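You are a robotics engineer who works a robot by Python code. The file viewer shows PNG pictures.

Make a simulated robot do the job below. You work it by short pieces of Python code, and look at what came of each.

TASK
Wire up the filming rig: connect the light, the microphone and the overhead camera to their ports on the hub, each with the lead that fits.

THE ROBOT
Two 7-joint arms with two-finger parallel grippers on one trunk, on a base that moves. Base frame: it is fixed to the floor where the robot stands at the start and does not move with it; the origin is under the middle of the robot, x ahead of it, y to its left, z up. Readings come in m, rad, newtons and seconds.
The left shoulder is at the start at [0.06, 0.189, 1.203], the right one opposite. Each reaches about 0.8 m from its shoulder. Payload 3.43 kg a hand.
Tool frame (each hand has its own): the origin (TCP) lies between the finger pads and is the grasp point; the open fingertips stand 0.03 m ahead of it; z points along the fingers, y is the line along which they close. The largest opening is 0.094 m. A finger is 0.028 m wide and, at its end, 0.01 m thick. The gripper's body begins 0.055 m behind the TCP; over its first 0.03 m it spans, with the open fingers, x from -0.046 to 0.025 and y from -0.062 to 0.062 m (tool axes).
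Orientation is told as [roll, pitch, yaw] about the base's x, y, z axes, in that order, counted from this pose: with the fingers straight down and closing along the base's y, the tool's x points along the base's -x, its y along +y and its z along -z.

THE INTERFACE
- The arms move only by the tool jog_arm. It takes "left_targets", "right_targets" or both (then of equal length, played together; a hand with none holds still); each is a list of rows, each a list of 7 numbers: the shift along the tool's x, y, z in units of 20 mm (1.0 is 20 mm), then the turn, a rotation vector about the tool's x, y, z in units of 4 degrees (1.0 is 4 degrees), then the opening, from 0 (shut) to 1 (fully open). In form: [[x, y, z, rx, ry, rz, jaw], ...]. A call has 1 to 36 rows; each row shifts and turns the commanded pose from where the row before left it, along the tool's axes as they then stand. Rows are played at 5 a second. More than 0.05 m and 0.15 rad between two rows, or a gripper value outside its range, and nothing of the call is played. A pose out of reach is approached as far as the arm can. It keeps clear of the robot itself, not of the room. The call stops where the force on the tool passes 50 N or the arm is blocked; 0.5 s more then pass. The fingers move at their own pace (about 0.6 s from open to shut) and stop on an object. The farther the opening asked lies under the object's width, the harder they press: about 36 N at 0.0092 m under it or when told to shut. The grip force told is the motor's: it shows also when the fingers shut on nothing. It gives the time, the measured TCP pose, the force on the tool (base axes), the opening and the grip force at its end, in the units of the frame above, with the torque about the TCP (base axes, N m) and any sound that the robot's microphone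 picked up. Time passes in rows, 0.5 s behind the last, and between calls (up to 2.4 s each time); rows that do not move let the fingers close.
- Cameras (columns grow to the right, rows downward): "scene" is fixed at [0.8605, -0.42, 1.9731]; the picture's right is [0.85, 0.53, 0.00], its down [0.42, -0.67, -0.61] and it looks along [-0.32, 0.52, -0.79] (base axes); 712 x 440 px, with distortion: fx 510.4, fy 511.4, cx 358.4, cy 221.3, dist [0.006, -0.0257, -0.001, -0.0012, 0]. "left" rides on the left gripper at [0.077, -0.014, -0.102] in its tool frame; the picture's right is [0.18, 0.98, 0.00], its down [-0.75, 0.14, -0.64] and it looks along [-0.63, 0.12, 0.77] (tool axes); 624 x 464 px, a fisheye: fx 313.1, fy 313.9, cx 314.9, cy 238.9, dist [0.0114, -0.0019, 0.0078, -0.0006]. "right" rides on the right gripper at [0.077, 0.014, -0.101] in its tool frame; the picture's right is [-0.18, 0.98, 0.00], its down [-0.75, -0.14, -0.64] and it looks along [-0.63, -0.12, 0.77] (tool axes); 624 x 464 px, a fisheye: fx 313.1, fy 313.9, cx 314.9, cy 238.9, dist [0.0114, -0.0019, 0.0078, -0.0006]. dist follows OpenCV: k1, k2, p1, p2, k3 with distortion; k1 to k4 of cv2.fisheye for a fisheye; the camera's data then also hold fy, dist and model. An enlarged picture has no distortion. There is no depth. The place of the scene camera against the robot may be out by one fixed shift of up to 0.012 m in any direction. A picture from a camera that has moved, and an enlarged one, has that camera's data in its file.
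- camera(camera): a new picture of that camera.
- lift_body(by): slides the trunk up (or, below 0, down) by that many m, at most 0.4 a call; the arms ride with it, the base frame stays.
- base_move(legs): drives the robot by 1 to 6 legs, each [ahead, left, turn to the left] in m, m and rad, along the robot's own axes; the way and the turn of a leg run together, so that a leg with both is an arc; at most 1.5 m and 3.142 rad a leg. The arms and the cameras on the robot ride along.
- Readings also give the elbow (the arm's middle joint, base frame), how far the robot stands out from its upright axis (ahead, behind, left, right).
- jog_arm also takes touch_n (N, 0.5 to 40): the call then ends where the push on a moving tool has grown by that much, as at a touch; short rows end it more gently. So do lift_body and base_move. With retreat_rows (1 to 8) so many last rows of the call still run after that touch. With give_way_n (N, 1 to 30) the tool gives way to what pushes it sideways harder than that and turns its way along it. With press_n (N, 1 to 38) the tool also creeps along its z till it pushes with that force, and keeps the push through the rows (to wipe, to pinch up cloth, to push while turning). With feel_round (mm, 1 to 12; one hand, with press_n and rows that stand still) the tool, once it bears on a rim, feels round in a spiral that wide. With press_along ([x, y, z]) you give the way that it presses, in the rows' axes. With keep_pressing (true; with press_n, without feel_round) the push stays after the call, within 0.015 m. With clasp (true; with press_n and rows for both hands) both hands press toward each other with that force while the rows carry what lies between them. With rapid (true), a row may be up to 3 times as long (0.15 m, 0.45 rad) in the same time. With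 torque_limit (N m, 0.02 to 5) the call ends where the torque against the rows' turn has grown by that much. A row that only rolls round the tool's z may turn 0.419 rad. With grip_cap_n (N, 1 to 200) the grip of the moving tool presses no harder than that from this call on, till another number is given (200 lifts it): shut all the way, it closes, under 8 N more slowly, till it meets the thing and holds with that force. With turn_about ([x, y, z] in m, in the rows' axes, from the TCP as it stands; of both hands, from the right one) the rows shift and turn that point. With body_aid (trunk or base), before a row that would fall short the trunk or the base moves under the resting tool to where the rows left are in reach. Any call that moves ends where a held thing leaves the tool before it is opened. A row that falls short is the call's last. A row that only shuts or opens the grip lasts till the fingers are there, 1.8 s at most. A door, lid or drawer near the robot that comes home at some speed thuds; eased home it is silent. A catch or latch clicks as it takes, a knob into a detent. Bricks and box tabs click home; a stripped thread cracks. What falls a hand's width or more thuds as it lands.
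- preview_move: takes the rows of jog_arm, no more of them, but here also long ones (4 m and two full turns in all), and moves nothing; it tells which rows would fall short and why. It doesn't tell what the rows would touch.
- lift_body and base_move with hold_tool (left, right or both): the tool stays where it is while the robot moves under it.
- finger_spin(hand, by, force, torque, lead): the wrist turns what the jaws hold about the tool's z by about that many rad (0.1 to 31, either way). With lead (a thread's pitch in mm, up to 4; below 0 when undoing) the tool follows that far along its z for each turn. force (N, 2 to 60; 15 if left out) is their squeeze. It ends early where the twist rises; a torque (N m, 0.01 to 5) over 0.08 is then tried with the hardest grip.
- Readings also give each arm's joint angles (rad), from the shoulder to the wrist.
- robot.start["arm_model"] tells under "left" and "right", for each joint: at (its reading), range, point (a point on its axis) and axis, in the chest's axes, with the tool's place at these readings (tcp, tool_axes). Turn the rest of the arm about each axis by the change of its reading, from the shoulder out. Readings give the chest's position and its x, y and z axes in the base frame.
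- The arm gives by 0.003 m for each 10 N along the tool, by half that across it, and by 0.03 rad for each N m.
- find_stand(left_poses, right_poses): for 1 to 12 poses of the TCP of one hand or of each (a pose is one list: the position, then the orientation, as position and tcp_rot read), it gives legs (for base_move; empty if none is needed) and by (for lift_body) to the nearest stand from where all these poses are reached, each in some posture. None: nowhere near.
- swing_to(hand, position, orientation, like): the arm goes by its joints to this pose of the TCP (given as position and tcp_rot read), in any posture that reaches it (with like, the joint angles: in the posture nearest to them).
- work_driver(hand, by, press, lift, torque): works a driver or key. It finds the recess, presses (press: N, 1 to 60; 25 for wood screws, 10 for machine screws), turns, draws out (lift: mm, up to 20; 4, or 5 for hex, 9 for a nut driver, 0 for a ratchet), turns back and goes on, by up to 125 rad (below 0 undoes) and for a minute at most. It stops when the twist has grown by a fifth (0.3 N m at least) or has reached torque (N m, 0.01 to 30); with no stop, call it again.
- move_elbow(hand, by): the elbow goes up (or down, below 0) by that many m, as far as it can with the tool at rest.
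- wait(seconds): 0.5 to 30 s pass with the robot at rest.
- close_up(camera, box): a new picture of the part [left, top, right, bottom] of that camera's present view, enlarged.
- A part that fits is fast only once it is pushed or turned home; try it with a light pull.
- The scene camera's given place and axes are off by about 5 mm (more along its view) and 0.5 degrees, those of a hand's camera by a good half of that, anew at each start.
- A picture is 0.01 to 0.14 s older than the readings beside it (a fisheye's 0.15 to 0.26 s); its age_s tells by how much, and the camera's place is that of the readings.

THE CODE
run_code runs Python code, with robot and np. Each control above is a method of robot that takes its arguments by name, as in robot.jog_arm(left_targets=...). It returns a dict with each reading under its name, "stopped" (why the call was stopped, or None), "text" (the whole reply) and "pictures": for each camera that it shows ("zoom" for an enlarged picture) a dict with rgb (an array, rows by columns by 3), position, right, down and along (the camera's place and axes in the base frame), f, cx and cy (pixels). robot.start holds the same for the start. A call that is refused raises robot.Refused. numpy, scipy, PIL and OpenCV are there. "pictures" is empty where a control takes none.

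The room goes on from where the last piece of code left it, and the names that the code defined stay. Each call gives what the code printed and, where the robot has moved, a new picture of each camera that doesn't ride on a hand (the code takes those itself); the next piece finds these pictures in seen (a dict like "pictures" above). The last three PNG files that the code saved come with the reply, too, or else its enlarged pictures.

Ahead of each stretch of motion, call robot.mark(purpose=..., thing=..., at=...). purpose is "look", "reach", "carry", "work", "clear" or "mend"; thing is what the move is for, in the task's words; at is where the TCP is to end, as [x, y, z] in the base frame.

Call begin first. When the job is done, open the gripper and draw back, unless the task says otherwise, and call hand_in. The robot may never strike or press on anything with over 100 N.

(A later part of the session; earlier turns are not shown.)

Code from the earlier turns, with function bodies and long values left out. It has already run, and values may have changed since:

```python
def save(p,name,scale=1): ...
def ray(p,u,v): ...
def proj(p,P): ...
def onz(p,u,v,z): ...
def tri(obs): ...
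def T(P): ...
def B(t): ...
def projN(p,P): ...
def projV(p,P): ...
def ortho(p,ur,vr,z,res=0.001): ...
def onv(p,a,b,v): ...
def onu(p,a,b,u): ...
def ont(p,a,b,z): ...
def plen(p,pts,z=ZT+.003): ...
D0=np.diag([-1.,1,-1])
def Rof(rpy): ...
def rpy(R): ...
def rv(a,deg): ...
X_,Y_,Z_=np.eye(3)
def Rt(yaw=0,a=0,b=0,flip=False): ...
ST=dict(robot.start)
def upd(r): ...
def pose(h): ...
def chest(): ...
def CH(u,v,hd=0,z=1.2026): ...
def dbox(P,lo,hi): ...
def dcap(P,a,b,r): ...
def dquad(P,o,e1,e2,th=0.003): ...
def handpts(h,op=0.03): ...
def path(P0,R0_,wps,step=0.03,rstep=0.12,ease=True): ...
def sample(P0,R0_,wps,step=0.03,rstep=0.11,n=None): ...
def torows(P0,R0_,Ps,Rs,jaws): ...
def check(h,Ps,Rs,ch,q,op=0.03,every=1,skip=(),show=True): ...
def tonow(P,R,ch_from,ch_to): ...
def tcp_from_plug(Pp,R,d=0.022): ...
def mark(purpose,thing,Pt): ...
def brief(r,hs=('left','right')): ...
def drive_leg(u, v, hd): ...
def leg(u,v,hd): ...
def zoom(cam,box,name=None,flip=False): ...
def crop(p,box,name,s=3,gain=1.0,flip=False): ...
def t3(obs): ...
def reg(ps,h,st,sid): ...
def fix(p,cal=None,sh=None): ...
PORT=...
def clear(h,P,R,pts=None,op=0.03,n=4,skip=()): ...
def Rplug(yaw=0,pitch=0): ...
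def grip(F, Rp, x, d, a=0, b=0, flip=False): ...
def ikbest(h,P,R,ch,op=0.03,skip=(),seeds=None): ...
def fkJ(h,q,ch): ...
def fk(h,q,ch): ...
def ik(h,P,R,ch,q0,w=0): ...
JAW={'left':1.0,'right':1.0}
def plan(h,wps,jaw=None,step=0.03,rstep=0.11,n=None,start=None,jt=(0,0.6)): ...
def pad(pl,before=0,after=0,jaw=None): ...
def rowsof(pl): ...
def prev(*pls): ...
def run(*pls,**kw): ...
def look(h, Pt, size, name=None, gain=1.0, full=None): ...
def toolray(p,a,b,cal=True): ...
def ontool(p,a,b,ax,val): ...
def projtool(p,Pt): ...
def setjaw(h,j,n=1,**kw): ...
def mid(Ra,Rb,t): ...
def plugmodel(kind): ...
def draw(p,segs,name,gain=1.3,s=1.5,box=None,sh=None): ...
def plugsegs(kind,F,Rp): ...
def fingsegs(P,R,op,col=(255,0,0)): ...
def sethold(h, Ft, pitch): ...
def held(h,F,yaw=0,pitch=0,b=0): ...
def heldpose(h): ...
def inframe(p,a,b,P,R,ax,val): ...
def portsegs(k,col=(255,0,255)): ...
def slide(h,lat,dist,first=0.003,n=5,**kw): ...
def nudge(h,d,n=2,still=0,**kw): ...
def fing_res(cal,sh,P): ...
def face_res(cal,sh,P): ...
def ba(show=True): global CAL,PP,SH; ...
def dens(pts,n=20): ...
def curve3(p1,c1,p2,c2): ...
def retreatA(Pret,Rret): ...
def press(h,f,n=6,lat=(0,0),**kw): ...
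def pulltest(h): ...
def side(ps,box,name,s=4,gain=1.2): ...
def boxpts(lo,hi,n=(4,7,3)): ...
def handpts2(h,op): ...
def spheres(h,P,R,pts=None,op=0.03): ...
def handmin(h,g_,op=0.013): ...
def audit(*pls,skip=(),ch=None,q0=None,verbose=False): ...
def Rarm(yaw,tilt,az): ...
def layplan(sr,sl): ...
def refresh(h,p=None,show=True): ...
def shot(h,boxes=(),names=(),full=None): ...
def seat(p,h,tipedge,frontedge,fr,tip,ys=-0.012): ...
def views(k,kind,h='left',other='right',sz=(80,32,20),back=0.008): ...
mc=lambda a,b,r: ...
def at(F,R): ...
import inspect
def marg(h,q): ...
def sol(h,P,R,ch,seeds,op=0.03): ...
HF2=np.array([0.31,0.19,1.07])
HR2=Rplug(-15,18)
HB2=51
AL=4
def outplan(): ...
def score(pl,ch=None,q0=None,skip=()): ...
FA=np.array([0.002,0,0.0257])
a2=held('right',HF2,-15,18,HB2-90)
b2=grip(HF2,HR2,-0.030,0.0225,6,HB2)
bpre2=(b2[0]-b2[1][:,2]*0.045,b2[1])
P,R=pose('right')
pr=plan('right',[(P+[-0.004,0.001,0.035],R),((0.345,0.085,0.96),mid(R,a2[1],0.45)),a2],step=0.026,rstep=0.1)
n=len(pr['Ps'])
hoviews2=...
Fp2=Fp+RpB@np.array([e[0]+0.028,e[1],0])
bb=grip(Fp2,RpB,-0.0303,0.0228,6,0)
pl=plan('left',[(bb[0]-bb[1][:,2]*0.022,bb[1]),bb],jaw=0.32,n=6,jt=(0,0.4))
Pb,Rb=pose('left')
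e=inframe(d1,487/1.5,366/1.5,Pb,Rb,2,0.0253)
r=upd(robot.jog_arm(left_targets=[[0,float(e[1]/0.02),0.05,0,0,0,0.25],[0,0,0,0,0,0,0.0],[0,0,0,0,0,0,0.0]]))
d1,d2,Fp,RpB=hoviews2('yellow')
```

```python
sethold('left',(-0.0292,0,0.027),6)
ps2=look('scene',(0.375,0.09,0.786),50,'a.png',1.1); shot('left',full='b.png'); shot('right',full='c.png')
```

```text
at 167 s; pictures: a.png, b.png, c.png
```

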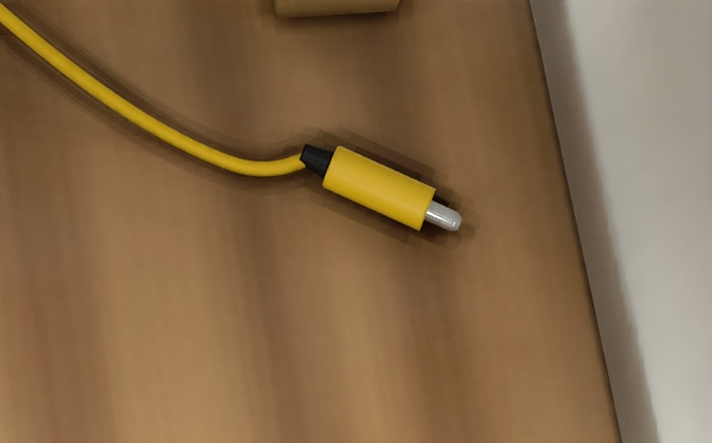

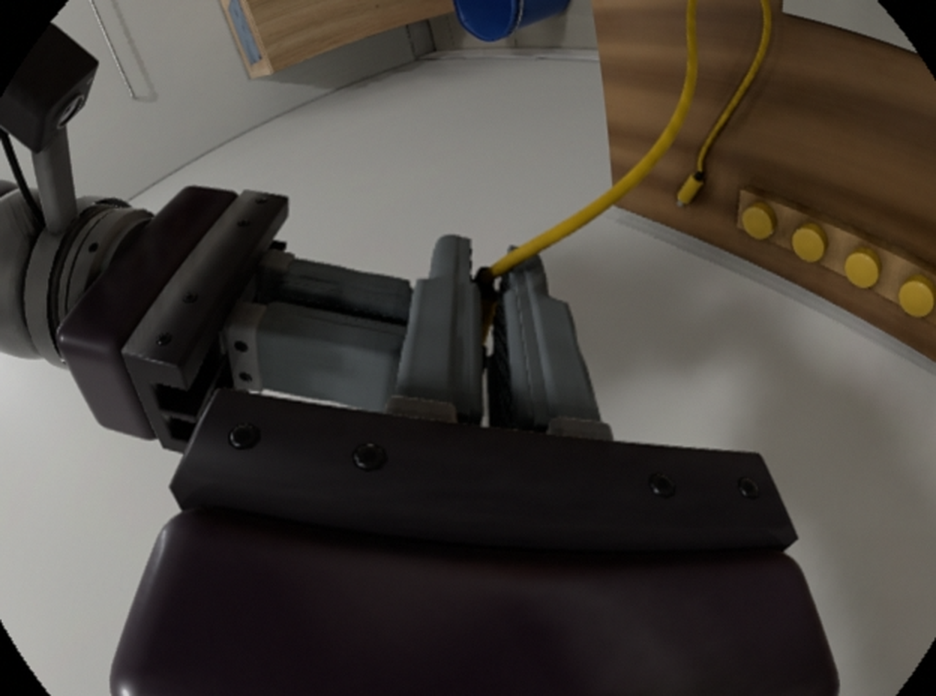

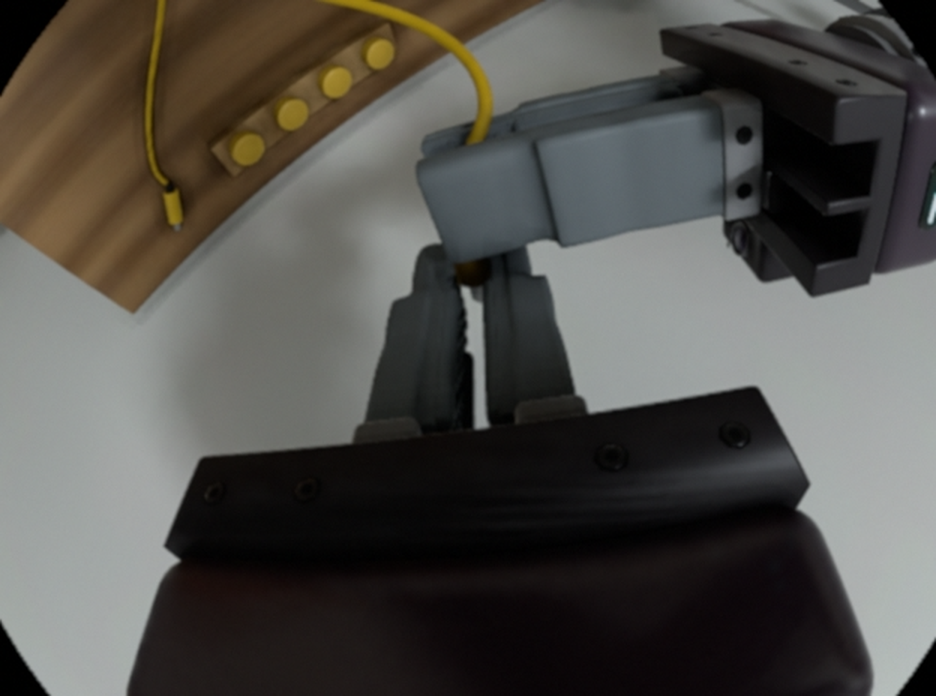

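```python
q=fix(ps2); F=ont(q,428,209,0.7863); Rr=ont(q,331,167,0.7863); d=F-Rr; yw1=np.degrees(np.arctan2(d[1],d[0])); print(F,Rr,np.linalg.norm(d),yw1)
F1=F+[-0.002,-0.0005,0]
for al in(4,6,8,10):
    for be in(0,-4,-8):
        g=grip(F1,Rplug(yw1),0.003,0.026,al,be); print(al,be,clear('right',*g,None,0.028,3), [ (x[0][:2],x[1]) for x in ikbest('right',*g,chest(),skip=('table','wall','knobs'))[:1]])
```

```text
[0.394  0.0919 0.7863] [0.3698 0.1053 0.7863] 0.027616948665068818 -28.899563823327664
4 0 [(0.002, 'table', 'fing'), (0.005, 'wall', 'motor'), (0.033, 'knobs', 'fing')] [([(0.145, 'board', 'fore'), (0.152, 'supp', 'cam')], array([ 0.21,  1.15,  0.3 ,  1.31, -0.07,  0.32,  0.36]))]
4 -4 [(0.0, 'table', 'fing'), (0.008, 'wall', 'motor'), (0.033, 'knobs', 'fing')] [([(0.146, 'board', 'fore'), (0.154, 'supp', 'cam')], array([0.25, 1.17, 0.25, 1.37, 0.18, 0.28, 0.09]))]
4 -8 [(-0.001, 'table', 'fing'), (0.011, 'wall', 'motor'), (0.033, 'knobs', 'fing')] [([(0.15, 'board', 'fore'), (0.157, 'supp', 'cam')], array([ 0.28,  1.31, -0.06,  1.58, -2.63, -0.24,  2.87]))]
6 0 [(0.001, 'table', 'fing'), (0.008, 'wall', 'motor'), (0.033, 'knobs', 'fing')] [([(0.144, 'board', 'fore'), (0.147, 'supp', 'cam')], array([ 0.21,  1.33, -0.11,  1.6 , -0.15,  0.22,  0.44]))]
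6 -4 [(-0.0, 'table', 'fing'), (0.011, 'wall', 'motor'), (0.033, 'knobs', 'fing')] [([(0.142, 'board', 'fore'), (0.149, 'supp', 'cam')], array([0.24, 1.17, 0.21, 1.43, 0.19, 0.21, 0.09]))]
6 -8 [(-0.002, 'table', 'fing'), (0.014, 'wall', 'motor'), (0.033, 'knobs', 'fing')] [([(0.145, 'board', 'fore'), (0.151, 'supp', 'cam')], array([ 0.28,  1.32, -0.09,  1.63, -2.5 , -0.18,  2.75]))]
8 0 [(0.001, 'table', 'fing'), (0.011, 'wall', 'motor'), (0.033, 'knobs', 'fing')] [([(0.138, 'board', 'fore'), (0.142, 'supp', 'cam')], array([ 0.2 ,  1.38, -0.21,  1.69,  2.83, -0.15, -2.53]))]
8 -4 [(-0.001, 'table', 'fing'), (0.014, 'wall', 'motor'), (0.033, 'knobs', 'fing')] [([(0.139, 'board', 'fore'), (0.144, 'supp', 'cam')], array([ 0.24,  1.38, -0.22,  1.71,  0.25,  0.12,  0.03]))]
8 -8 [(-0.002, 'table', 'fing'), (0.017, 'wall', 'motor'), (0.033, 'knobs', 'fing')] [([(0.14, 'board', 'fore'), (0.146, 'supp', 'cam')], array([ 0.27,  1.38, -0.22,  1.73,  0.9 ,  0.13, -0.64]))]
10 0 [(0.001, 'table', 'fing'), (0.013, 'wall', 'motor'), (0.033, 'knobs', 'fing')] [([(0.133, 'board', 'fore'), (0.137, 'supp', 'cam')], array([ 0.19,  1.29, -0.04,  1.63,  2.61, -0.11, -2.31]))]
10 -4 [(-0.001, 'table', 'fing'), (0.016, 'wall', 'motor'), (0.033, 'knobs', 'fing')] [([(0.133, 'board', 'fore'), (0.139, 'supp', 'cam')], array([ 0.23,  1.31, -0.09,  1.68,  0.33,  0.06, -0.05]))]
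10 -8 [(-0.002, 'table', 'fing'), (0.02, 'wall', 'motor'), (0.033, 'knobs', 'fing')] [([(0.134, 'board', 'fore'), (0.141, 'supp', 'cam')], array([ 0.27,  1.37, -0.22,  1.76,  1.38,  0.09, -1.12]))]
at 167 s; pictures: none, as the robot has not moved
```

```python
AL1=6
g1=grip(F1,Rplug(yw1),0.003,0.0262,AL1,-2); pre1=(g1[0]-g1[1][:,2]*0.05-[0.002,0,0],g1[1])
Pa,Ra=pose('right')
Pr=Pa-Ra[:,2]*0.04-Ra[:,0]*0.003
p_a=plan('right',[(Pr,Ra)],n=3,start=(Pa-Ra[:,0]*0.001,Ra)); p_a['P0']=Pa
p_a['Ps']=np.r_[[Pa-Ra[:,0]*0.001]*2,p_a['Ps']]; p_a['Rs']=np.r_[[Ra,Ra],p_a['Rs']]; p_a['J']=np.array([0.31]*5)
JAW['right']=0.31
p_b=plan('right',[((0.30,0.095,1.085),mid(Ra,g1[1],0.25)),((0.355,0.075,0.97),mid(Ra,g1[1],0.7)),pre1],start=(Pr,Ra),step=0.028,rstep=0.1); JAW['right']=0.0
def still(h,n): P,R=pose(h); return dict(h=h,P0=P,R0=R,Ps=np.array([P]*n),Rs=np.array([R]*n),J=np.array([JAW[h]]*n))
def cat(a,b): c=dict(a); c['Ps']=np.r_[a['Ps'],b['Ps']]; c['Rs']=np.r_[a['Rs'],b['Rs']]; c['J']=np.r_[a['J'],b['J']]; return c
full=cat(p_a,p_b); full=cat(full,plan('right',[g1],start=pre1,n=2)); full['J'][:]=0.31
audit(full,verbose=True)
def armarm(pl,pr,rows=None,ch=None):
    ch=ch or chest(); q={h:np.array(ST[h+'_joint angles']) for h in('left','right')}; out=[]
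    for i in range(len(pl['Ps'])):
        S={}
        for p in(pl,pr):
            h=p['h']; q[h]=ik(h,p['Ps'][i],p['Rs'][i],ch,q[h])[0]; S[h]=spheres(h,p['Ps'][i],p['Rs'][i],fk(h,q[h],ch)[2],max(p['J'][i]*0.094,0.012))
        a,b=S['left'],S['right']; D=np.linalg.norm(a[0][:,None]-b[0][None],axis=-1)-a[1][:,None]-b[1][None]; k=np.unravel_index(D.argmin(),D.shape); out.append((i,round(float(D[k]),3),a[2][k[0]],b[2][k[1]]))
    return out
print(armarm(still('left',len(full['Ps'])),full))
```

```text
0 [0.301 0.175 1.089] [ 0.45 -0.03  0.76  1.92  1.32  0.77 -1.4 ] 0.000 [(0.083, 'board', 'cam'), (0.118, 'wall', 'fing')]
1 [0.301 0.175 1.089] [ 0.45 -0.03  0.76  1.92  1.32  0.77 -1.4 ] 0.000 [(0.083, 'board', 'cam'), (0.118, 'wall', 'fing')]
2 [0.295 0.167 1.098] [ 0.48 -0.05  0.73  1.94  1.27  0.79 -1.37] 0.000 [(0.095, 'board', 'cam'), (0.123, 'wall', 'fing')]
3 [0.29  0.16  1.108] [ 0.51 -0.06  0.71  1.96  1.23  0.81 -1.34] 0.000 [(0.105, 'board', 'fing'), (0.129, 'wall', 'fing')]
4 [0.284 0.153 1.118] [ 0.54 -0.08  0.68  1.97  1.18  0.84 -1.31] 0.000 [(0.106, 'board', 'fing'), (0.134, 'wall', 'fing')]
5 [0.286 0.141 1.114] [ 0.56 -0.05  0.67  1.95  1.14  0.82 -1.29] 0.000 [(0.109, 'board', 'fing'), (0.132, 'wall', 'fing')]
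6 [0.29  0.119 1.105] [ 0.58 -0.    0.64  1.91  1.08  0.79 -1.23] 0.000 [(0.117, 'board', 'fing'), (0.127, 'wall', 'fing')]
7 [0.297 0.1   1.092] [ 0.59  0.06  0.62  1.87  1.02  0.74 -1.17] 0.000 [(0.12, 'wall', 'fing'), (0.124, 'board', 'fing')]
8 [0.304 0.092 1.077] [ 0.57  0.11  0.61  1.84  0.98  0.68 -1.1 ] 0.000 [(0.112, 'wall', 'fing'), (0.12, 'board', 'cam')]
9 [0.314 0.086 1.057] [ 0.53  0.18  0.61  1.81  0.95  0.6  -1.04] 0.000 [(0.102, 'wall', 'fing'), (0.11, 'board', 'cam')]
10 [0.326 0.081 1.035] [ 0.49  0.26  0.6   1.76  0.91  0.53 -0.96] 0.000 [(0.09, 'wall', 'fing'), (0.1, 'board', 'cam')]
11 [0.338 0.077 1.011] [ 0.45  0.35  0.57  1.72  0.86  0.46 -0.86] 0.000 [(0.077, 'wall', 'motor'), (0.091, 'board', 'cam')]
12 [0.349 0.075 0.987] [ 0.41  0.45  0.54  1.68  0.78  0.39 -0.74] 0.000 [(0.063, 'wall', 'motor'), (0.085, 'board', 'cam')]
13 [0.357 0.075 0.963] [ 0.38  0.55  0.49  1.66  0.69  0.34 -0.6 ] 0.000 [(0.052, 'wall', 'motor'), (0.084, 'board', 'cam')]
14 [0.365 0.076 0.94 ] [ 0.34  0.65  0.44  1.63  0.58  0.3  -0.45] 0.000 [(0.043, 'wall', 'motor'), (0.089, 'board', 'cam')]
15 [0.372 0.079 0.917] [ 0.31  0.76  0.38  1.61  0.45  0.26 -0.27] 0.000 [(0.034, 'wall', 'motor'), (0.096, 'knobs', 'fing')]
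16 [0.378 0.084 0.893] [ 0.27  0.87  0.31  1.59  0.27  0.24 -0.05] 0.000 [(0.026, 'wall', 'motor'), (0.075, 'knobs', 'fing')]
17 [0.382 0.088 0.873] [0.24 0.95 0.27 1.55 0.1  0.24 0.16] 0.000 [(0.02, 'wall', 'motor'), (0.057, 'knobs', 'fing')]
18 [0.384 0.092 0.862] [0.22 0.99 0.26 1.53 0.01 0.25 0.27] 0.000 [(0.017, 'wall', 'motor'), (0.048, 'knobs', 'fing')]
19 [0.388 0.091 0.837] [0.22 1.07 0.26 1.46 0.01 0.24 0.27] 0.000 [(0.013, 'wall', 'motor'), (0.026, 'table', 'fing')]
20 [0.392 0.091 0.812] [0.22 1.15 0.26 1.39 0.01 0.23 0.27] 0.000 [(0.001, 'table', 'fing'), (0.009, 'wall', 'motor')]
right rows 21 ikerr 0.0001 dq 0.22 j6 0.23..0.84 end q [0.22 1.15 0.26 1.39 0.01 0.23 0.27] [(0.001, 'table', 'fing', 20), (0.009, 'wall', 'motor', 20), (0.032, 'knobs', 'fing', 20), (0.083, 'board', 'cam', 0), (0.148, 'supp', 'cam', 20)]
[(0, 0.004, 'fing', 'fing'), (1, 0.004, 'fing', 'fing'), (2, 0.005, 'fing', 'fing'), (3, 0.009, 'fing', 'fing'), (4, 0.019, 'fing', 'fing'), (5, 0.024, 'fing', 'fing'), (6, 0.031, 'fing', 'fing'), (7, 0.046, 'fing', 'fing'), (8, 0.058, 'fing', 'fing'), (9, 0.072, 'fing', 'fing'), (10, 0.066, 'fing', 'body'), (11, 0.066, 'fing', 'body'), (12, 0.065, 'fing', 'cam'), (13, 0.055, 'fing', 'cam'), (14, 0.053, 'fing', 'cam'), (15, 0.059, 'fing', 'cam'), (16, 0.065, 'fing', 'cam'), (17, 0.072, 'fing', 'fore'), (18, 0.067, 'fing', 'fore'), (19, 0.063, 'fing', 'fore'), (20, 0.059, 'fing', 'fore')]
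at 167 s; pictures: none, as the robot has not moved
```

```python
mark('clear','light lead, first plug',Pr)
r=run(p_a)
F,Rp=heldpose('left'); ps_=look('right',F-Rp[:,0]*0.012,130)
draw(ps_,plugsegs('yellow',F,Rp)+fingsegs(*pose('left'),ST['left_opening'],(255,255,0)),'a.png'); brief(r)
```

```text
t 168.5 stopped None
right [0.2842 0.1536 1.1199] F [-0.3247  0.2337 -0.1   ] op 0.0295 grip 0.0 q [0.543, -0.072, 0.66, 2.002, 1.196, 0.834, -1.335]
chest [-0.1076  0.3759  1.2087] hd 0.12
["right joints allow a turn about the tool's z of: [4.363, -1.745]"]
 err [0.     0.0007 0.002 ] [ 0.   -0.05 -0.06]
t 168.5 stopped None
left [0.2797 0.2145 1.074 ] F [-0.1752 -0.2435  0.2   ] op 0.0103 grip 35.7 q [-0.534, 0.394, 0.56, 1.726, 1.84, 0.763, -1.484]
right [0.2842 0.1536 1.1199] F [-0.3247  0.2337 -0.1   ] op 0.0295 grip 0.0 q [0.543, -0.072, 0.66, 2.002, 1.196, 0.834, -1.335]
chest [-0.1076  0.3759  1.2087] hd 0.12
["right joints allow a turn about the tool's z of: [4.363, -1.745]"]
at 168 s; pictures: scene, a.png
```

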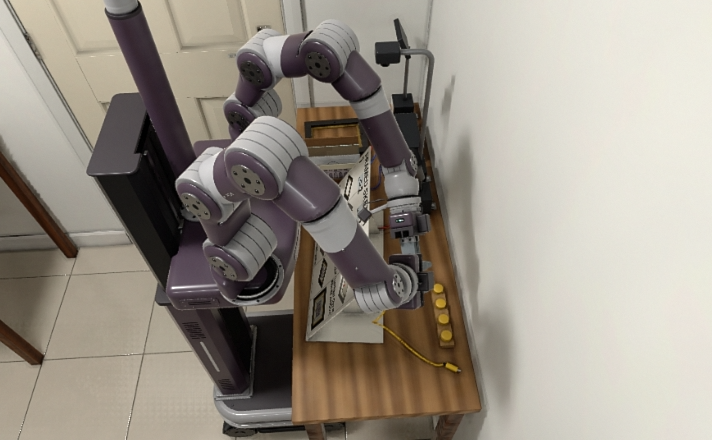

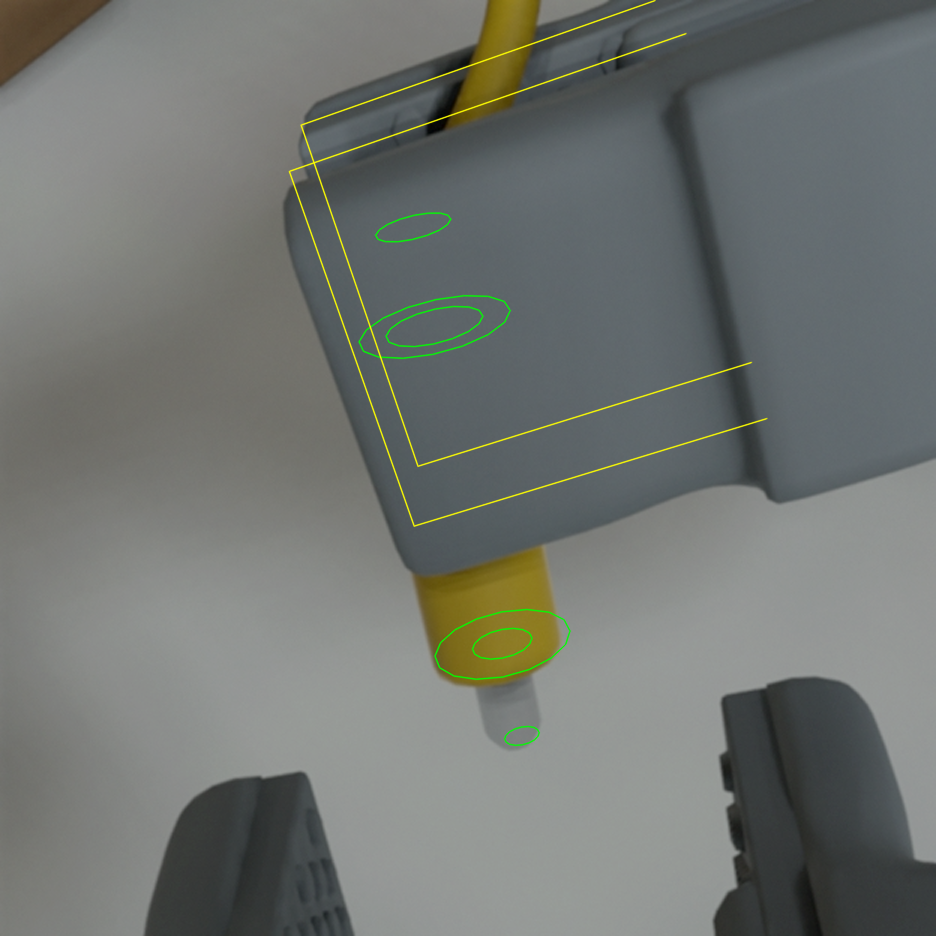

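```python
sethold('left',(-0.0295,0,0.0272),6)
p_b=plan('right',[((0.30,0.095,1.085),mid(Ra,g1[1],0.25)),((0.355,0.075,0.97),mid(Ra,g1[1],0.7)),pre1],step=0.028,rstep=0.1)
audit(p_b)
if prev(p_b):
    mark('reach','light lead, second plug',pre1[0])
    r=run(p_b)
    p1=look('right',F1-[0.01,0,0],150); p2=look('scene',F1+[0,0.0,0.03],70)
    segs=plugsegs('yellow',F1,Rplug(yw1))+fingsegs(*pose('right'),ST['right_opening'])
    draw(p1,segs,'a.png'); draw(p2,segs,'b.png'); shot('left',full='c.png')
```

```text
right rows 14 ikerr 0.0001 dq 0.24 j6 0.23..0.82 end q [0.22 1.03 0.22 1.55 0.01 0.23 0.27] [(0.017, 'wall', 'motor', 13), (0.048, 'knobs', 'fing', 13), (0.05, 'table', 'fing', 13), (0.084, 'board', 'cam', 8), (0.153, 'supp', 'cam', 13)]
preview: every row is in reach
t 171.6 stopped None
right [0.3839 0.0899 0.8613] F [-0.3019  0.0941 -0.5   ] op 0.0295 grip 0.0 q [0.229, 1.011, 0.243, 1.545, 0.009, 0.23, 0.278]
chest [-0.1073  0.3778  1.2074] hd 0.12
["right joints allow a turn about the tool's z of: [2.793, -3.316]"]
 err [-0.0005 -0.0016 -0.0007] [ 0.01 -0.09 -0.33]
right settled by [ 0.0003  0.0003 -0.0009]
left settled by [ 0.0001 -0.0003  0.0009]
at 172 s; pictures: scene, a.png, b.png, c.png
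```

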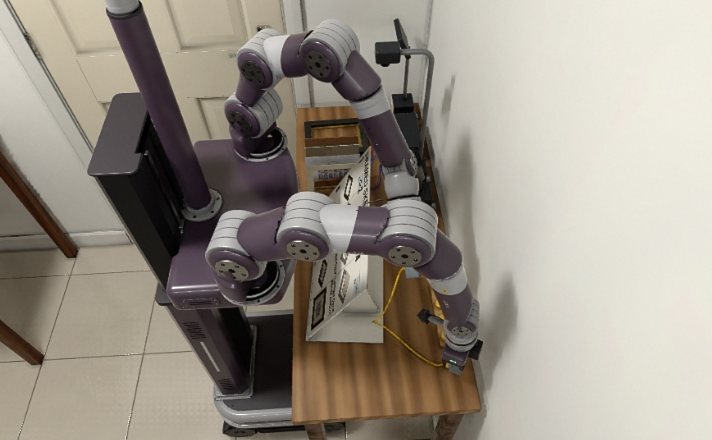

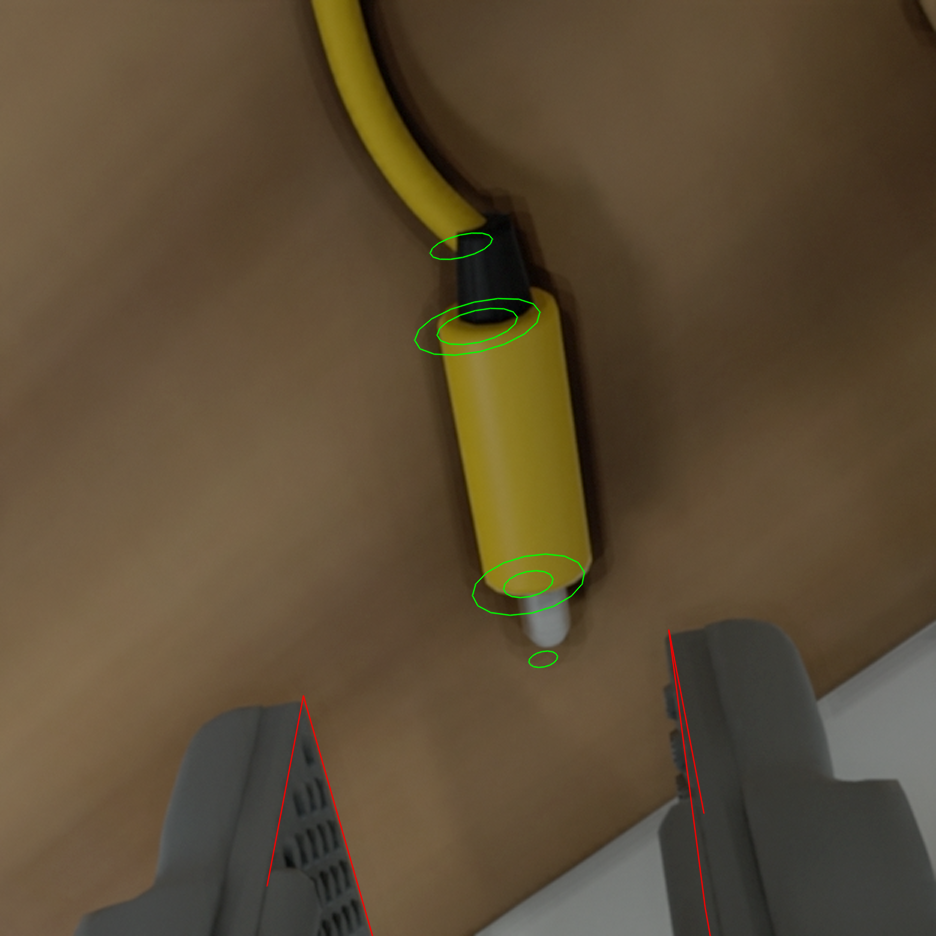

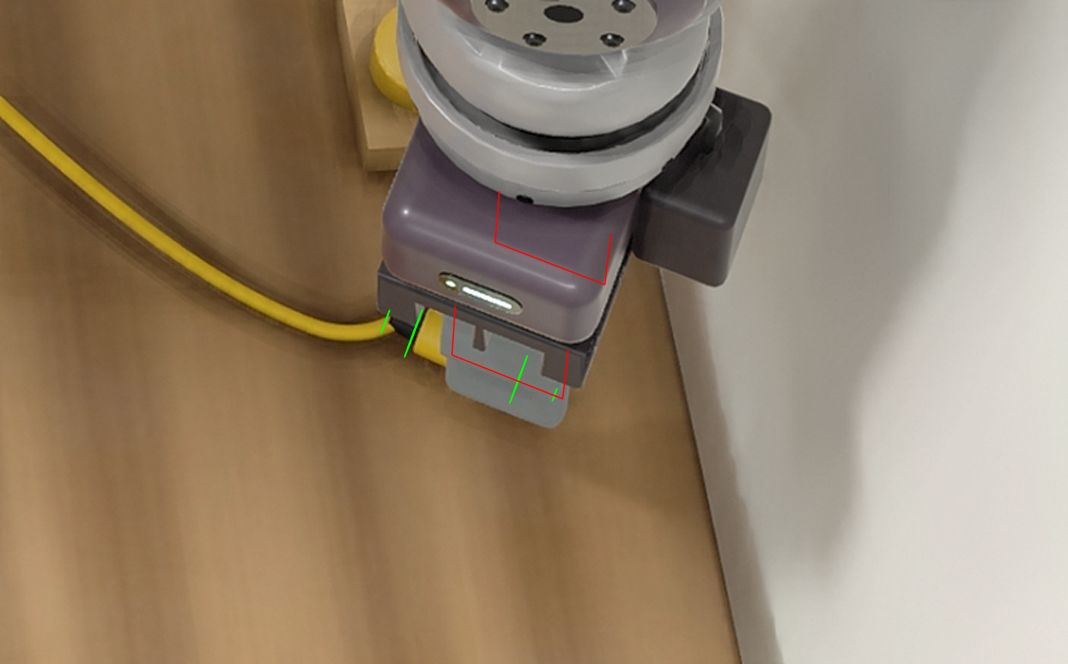

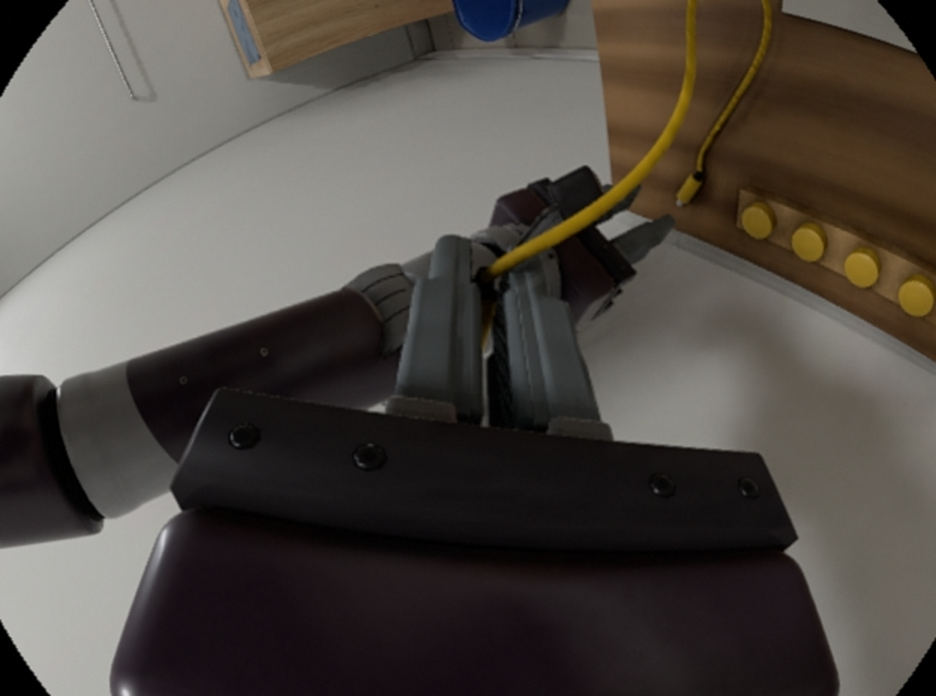

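```python
q=fix(p1); Ff=ont(q,537/1.5,568/1.5,0.7863); Fr=ont(q,499/1.5,312/1.5,0.7863); d=Ff-Fr; yw=np.degrees(np.arctan2(d[1],d[0])); print(Ff,Fr,np.linalg.norm(d),yw)
F1c=(Ff+Fr)/2+Rplug(yw)@np.array([0.0135,-0.0012,0])
g1=grip(F1c,Rplug(yw),0.003,0.0264,AL1,-2); print(g1[0],clear('right',*g1,None,0.03,3))
pr=plan('right',[(g1[0]-g1[1][:,2]*0.015,g1[1]),g1],n=6)
audit(pr)
mark('reach','light lead, second plug',g1[0])
r=run(pr,touch_n=5)
p1=look('right',F1c-[0.005,0,0],170); draw(p1,plugsegs('yellow',F1c,Rplug(yw))+fingsegs(*pose('right'),ST['right_opening']),'a.png')
```

```text
[0.3913 0.0934 0.7863] [0.3679 0.1075 0.7863] 0.02724871501838336 -31.15340849456327
[0.3903 0.0915 0.8125] [(0.001, 'table', 'fing'), (0.011, 'wall', 'motor'), (0.031, 'knobs', 'fing')]
right rows 6 ikerr 0.0001 dq 0.03 j6 0.21..0.23 end q [ 0.22  1.17  0.24  1.41 -0.01  0.21  0.33] [(0.001, 'table', 'fing', 5), (0.011, 'wall', 'motor', 5), (0.031, 'knobs', 'fing', 4), (0.133, 'board', 'cam', 0), (0.146, 'supp', 'cam', 5)]
t 174.1 stopped None
right [0.3911 0.0919 0.8161] F [ 0.4741 -0.7108  0.3   ] op 0.0295 grip 0.2 q [0.22, 1.152, 0.246, 1.424, 0.007, 0.204, 0.311]
chest [-0.1074  0.3779  1.2074] hd 0.12
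["right joints allow a turn about the tool's z of: [2.618, -3.316]"]
 err [0.0009 0.0004 0.0036] [-0.04 -0.27  0.56]
right settled by [-0.0008  0.0008 -0.0009]
at 174 s; pictures: scene, a.png
```

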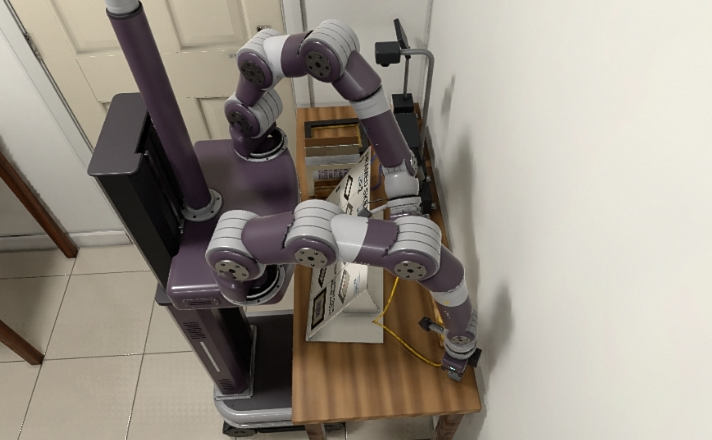

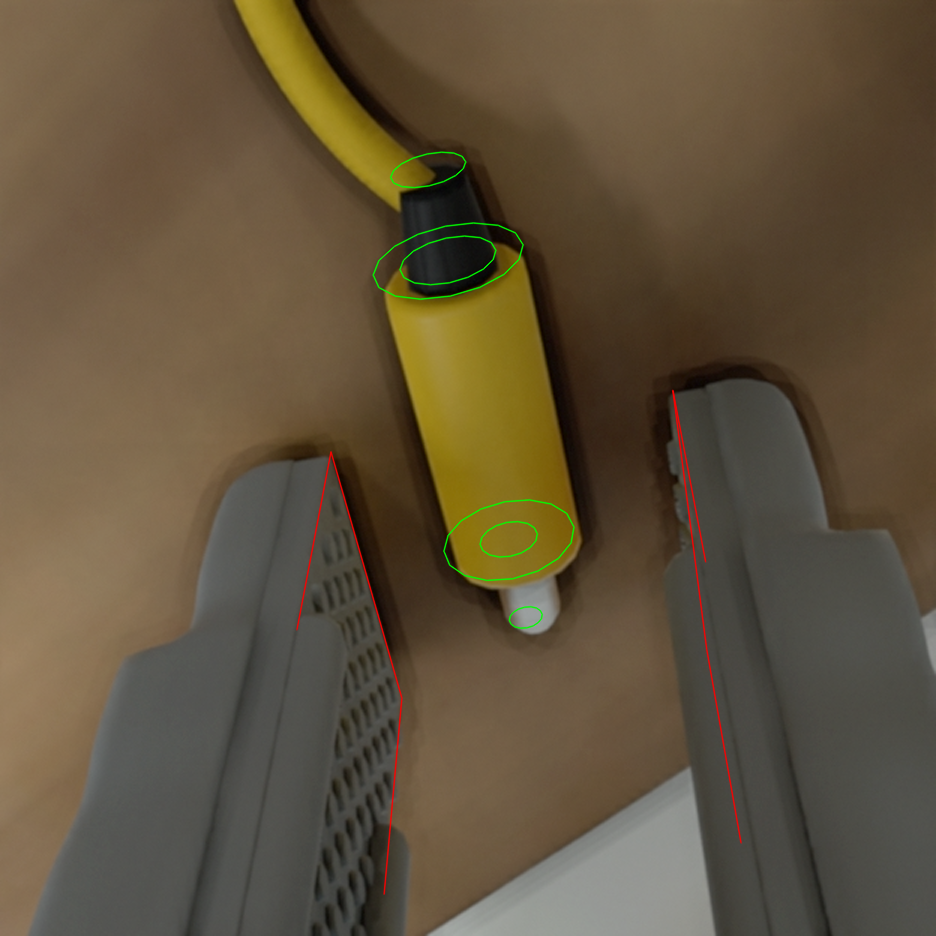

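```python
P,R=pose('right')
f=inframe(p1,516/1.5,548/1.5,P,R,2,0.0287); rr=inframe(p1,456/1.5,278/1.5,P,R,2,0.0258); print(f,rr,np.linalg.norm(f-rr))
s=[float(np.clip(f[0]-0.003,-0.002,0.001))/0.02,float(f[1])/0.02,0.0023/0.02]; print(s)
r=upd(robot.jog_arm(right_targets=[s+[0,0,0,0.31],[0,0,0,0,0,0,0.27],[0,0,0,0,0,0,0.0]])); JAW['right']=0.0; brief(r,['right'])
P,R=pose('right'); p1=look('right',F1c-[0.005,0,0],170); P,R=pose('right')
draw(p1,plugsegs('yellow',P+R@[0.0025,0,0.0264],R@D0@rv(Y_,AL1))+fingsegs(P,R,ST['right_opening']),'a.png')
```

```text
[ 0.0016 -0.0008  0.0287] [ 0.0289 -0.0007  0.0258] 0.02747413252981381
[-0.0688155633164106, -0.03842528273525552, 0.11499999999999999]
t 175.2 stopped None
right [0.3925 0.0897 0.8119] F [-0.0357 -0.2207 -0.5   ] op 0.0107 grip 36.1 q [0.225, 1.164, 0.241, 1.41, 0.012, 0.213, 0.312]
chest [-0.1073  0.3778  1.2074] hd 0.12
["right joints allow a turn about the tool's z of: [2.618, -3.316]"]
right settled by [0.0011 0.0007 0.0011]
at 175 s; pictures: scene, a.png
```

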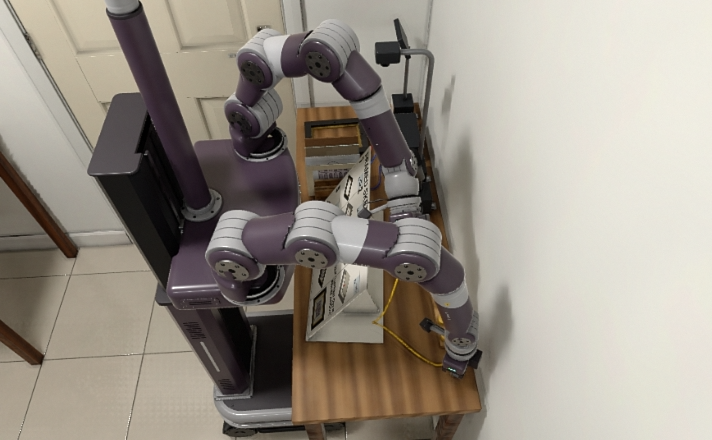

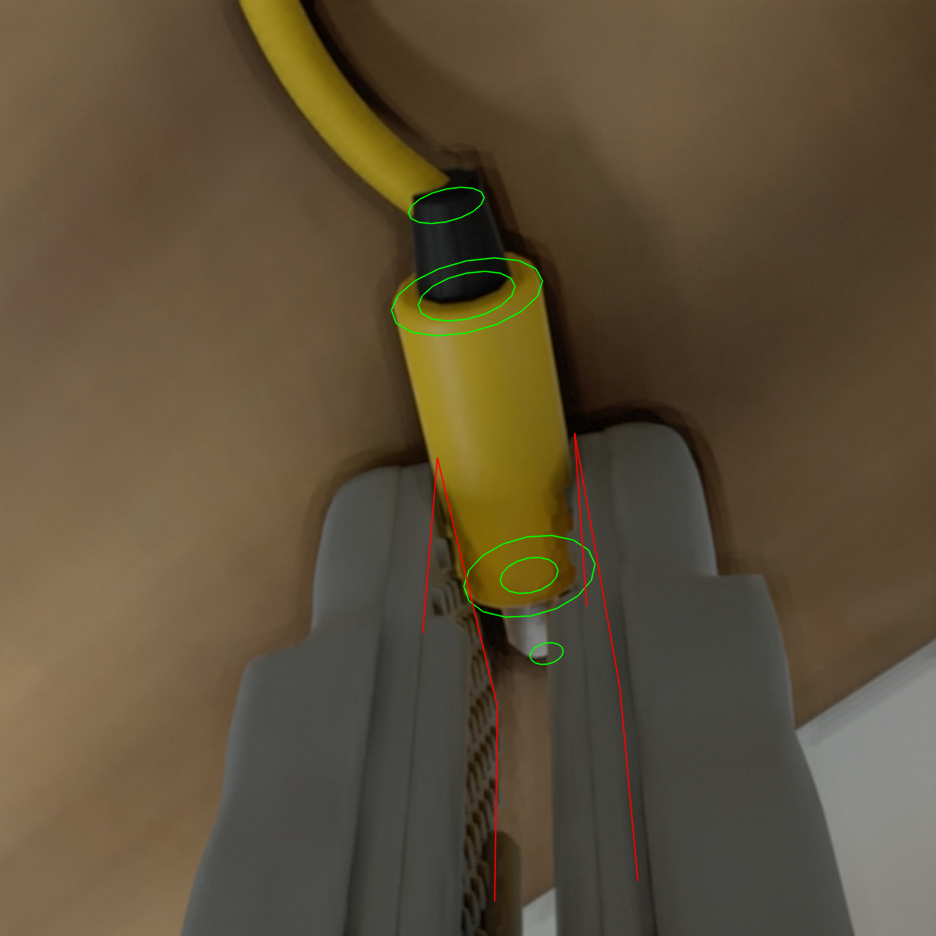

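```python
FA=np.array([0.0033,0,0.0265]); sethold('right',FA,AL1)
print(chest())
for su,sv in((-0.20,0.57),(-0.225,0.53),(-0.225,0.57),(-0.225,0.61),(-0.25,0.57),(-0.25,0.62)):
    ch=CH(su,sv,0,1.207) if len(inspect.signature(CH).parameters)==4 else None
    print(su,sv)
    for k in('hlight','light'):
        for be in(0,10,-10):
            P,R=held('left',PORT[k],0,0,be); rs=ikbest('left',P,R,ch,0.028,skip=('table','boxes'))
            print('  ',k,be,[(x[0][:2],x[1]) for x in rs[:1]])
```

```text
(array([-0.1073,  0.3778,  1.2074]), array([[ 1.    , -0.0021,  0.002 ],
       [ 0.0021,  1.    , -0.001 ],
       [-0.002 ,  0.001 ,  1.    ]]))
-0.2 0.57
   hlight 0 [([(0.017, 'plugs', 'fing'), (0.037, 'light', 'fore')], array([ 0.34,  1.07,  0.28,  1.38,  0.11,  0.32, -0.44]))]
   hlight 10 [([(0.017, 'plugs', 'fing'), (0.031, 'light', 'fore')], array([ 0.42,  1.12,  0.24,  1.31,  0.45,  0.48, -0.81]))]
   hlight -10 [([(0.017, 'plugs', 'fing'), (0.057, 'frame', 'fing')], array([ 0.25,  0.91,  0.6 ,  1.2 , -0.46,  0.32,  0.17]))]
   light 0 [([(0.025, 'light', 'motor'), (0.042, 'lwall', 'body')], array([ 0.53,  1.18,  0.2 ,  1.19,  0.11,  0.48, -0.62]))]
   light 10 [([(0.016, 'lwall', 'fore'), (0.025, 'light', 'motor')], array([ 0.59,  1.27,  0.13,  1.09,  0.33,  0.68, -0.84]))]
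   light -10 [([(0.025, 'light', 'motor'), (0.056, 'lwall', 'body')], array([ 0.45,  1.06,  0.4 ,  1.16, -0.32,  0.36, -0.17]))]
-0.225 0.53
   hlight 0 [([(0.017, 'plugs', 'fing'), (0.038, 'light', 'fore')], array([ 0.4 ,  1.17,  0.21,  1.2 ,  0.09,  0.46, -0.48]))]
   hlight 10 [([(0.017, 'plugs', 'fing'), (0.031, 'light', 'fore')], array([ 0.47,  1.25,  0.15,  1.12,  0.35,  0.63, -0.75]))]
   hlight -10 [([(0.017, 'plugs', 'fing'), (0.057, 'frame', 'fing')], array([ 0.32,  1.07,  0.4 ,  1.14, -0.35,  0.4 , -0.02]))]
   light 0 [([(0.025, 'light', 'motor'), (0.042, 'lwall', 'body')], array([ 0.57,  1.34,  0.1 ,  0.96,  0.09,  0.66, -0.64]))]
   light 10 [([(0.016, 'lwall', 'fore'), (0.025, 'light', 'motor')], array([ 0.63,  1.49, -0.  ,  0.79,  0.26,  0.9 , -0.78]))]
   light -10 [([(0.025, 'light', 'motor'), (0.056, 'lwall', 'body')], array([ 0.5 ,  1.23,  0.24,  1.01, -0.22,  0.5 , -0.33]))]
-0.225 0.57
   hlight 0 [([(0.017, 'plugs', 'fing'), (0.037, 'light', 'fore')], array([ 0.32,  1.13,  0.24,  1.27,  0.08,  0.41, -0.4 ]))]
   hlight 10 [([(0.017, 'plugs', 'fing'), (0.031, 'light', 'fore')], array([ 0.4 ,  1.19,  0.19,  1.21,  0.39,  0.56, -0.72]))]
   hlight -10 [([(0.017, 'plugs', 'fing'), (0.057, 'frame', 'fing')], array([ 0.24,  1.02,  0.46,  1.16, -0.4 ,  0.38,  0.11]))]
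   light 0 [([(0.025, 'light', 'motor'), (0.042, 'lwall', 'body')], array([ 0.5 ,  1.26,  0.16,  1.08,  0.09,  0.56, -0.58]))]
   light 10 [([(0.016, 'lwall', 'fore'), (0.025, 'light', 'motor')], array([ 0.57,  1.36,  0.08,  0.97,  0.29,  0.76, -0.77]))]
   light -10 [([(0.025, 'light', 'motor'), (0.056, 'lwall', 'body')], array([ 0.43,  1.15,  0.31,  1.08, -0.27,  0.44, -0.2 ]))]
-0.225 0.61
   hlight 0 [([(0.017, 'plugs', 'fing'), (0.037, 'light', 'fore')], array([ 0.24,  1.1 ,  0.26,  1.32,  0.07,  0.36, -0.3 ]))]
   hlight 10 [([(0.017, 'plugs', 'fing'), (0.031, 'light', 'fore')], array([ 0.32,  1.15,  0.22,  1.27,  0.43,  0.49, -0.69]))]
   hlight -10 [([(0.017, 'plugs', 'fing'), (0.057, 'frame', 'fing')], array([ 0.15,  0.98,  0.51,  1.17, -0.43,  0.38,  0.23]))]
   light 0 [([(0.025, 'light', 'motor'), (0.042, 'lwall', 'body')], array([ 0.43,  1.19,  0.2 ,  1.17,  0.09,  0.49, -0.51]))]
   light 10 [([(0.016, 'lwall', 'fore'), (0.025, 'light', 'motor')], array([ 0.5 ,  1.28,  0.13,  1.09,  0.33,  0.66, -0.76]))]
   light -10 [([(0.025, 'light', 'motor'), (0.056, 'lwall', 'body')], array([ 0.35,  1.09,  0.38,  1.13, -0.33,  0.4 , -0.07]))]
-0.25 0.57
   hlight 0 [([(0.017, 'plugs', 'fing'), (0.037, 'light', 'fore')], array([ 0.31,  1.2 ,  0.19,  1.15,  0.07,  0.5 , -0.36]))]
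   hlight 10 [([(0.017, 'plugs', 'fing'), (0.031, 'light', 'fore')], array([ 0.38,  1.27,  0.14,  1.09,  0.34,  0.64, -0.65]))]
   hlight -10 [([(0.017, 'plugs', 'fing'), (0.057, 'frame', 'fing')], array([ 0.23,  1.12,  0.36,  1.09, -0.34,  0.45,  0.06]))]
   light 0 [([(0.025, 'light', 'motor'), (0.042, 'lwall', 'body')], array([ 0.48,  1.35,  0.1 ,  0.94,  0.08,  0.66, -0.54]))]
   light 10 [([(0.016, 'lwall', 'fore'), (0.025, 'light', 'motor')], array([ 0.54,  1.48,  0.  ,  0.8 ,  0.27,  0.87, -0.71]))]
   light -10 [([(0.025, 'light', 'motor'), (0.056, 'lwall', 'body')], array([ 0.41,  1.25,  0.23,  0.98, -0.23,  0.53, -0.22]))]
-0.25 0.62
   hlight 0 [([(0.017, 'plugs', 'fing'), (0.037, 'light', 'fore')], array([ 0.21,  1.16,  0.22,  1.21,  0.05,  0.44, -0.25]))]
   hlight 10 [([(0.017, 'plugs', 'fing'), (0.031, 'light', 'fore')], array([ 0.29,  1.21,  0.18,  1.18,  0.38,  0.56, -0.6 ]))]
   hlight -10 [([(0.017, 'plugs', 'fing'), (0.057, 'frame', 'fing')], array([ 0.12,  1.08,  0.4 ,  1.11, -0.37,  0.45,  0.2 ]))]
   light 0 [([(0.025, 'light', 'motor'), (0.042, 'lwall', 'body')], array([ 0.39,  1.26,  0.16,  1.07,  0.07,  0.56, -0.45]))]
   light 10 [([(0.016, 'lwall', 'fore'), (0.025, 'light', 'motor')], array([ 0.46,  1.35,  0.09,  0.98,  0.3 ,  0.73, -0.68]))]
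   light -10 [([(0.025, 'light', 'motor'), (0.056, 'lwall', 'body')], array([ 0.32,  1.17,  0.3 ,  1.06, -0.29,  0.48, -0.07]))]
at 175 s; pictures: none, as the robot has not moved
```

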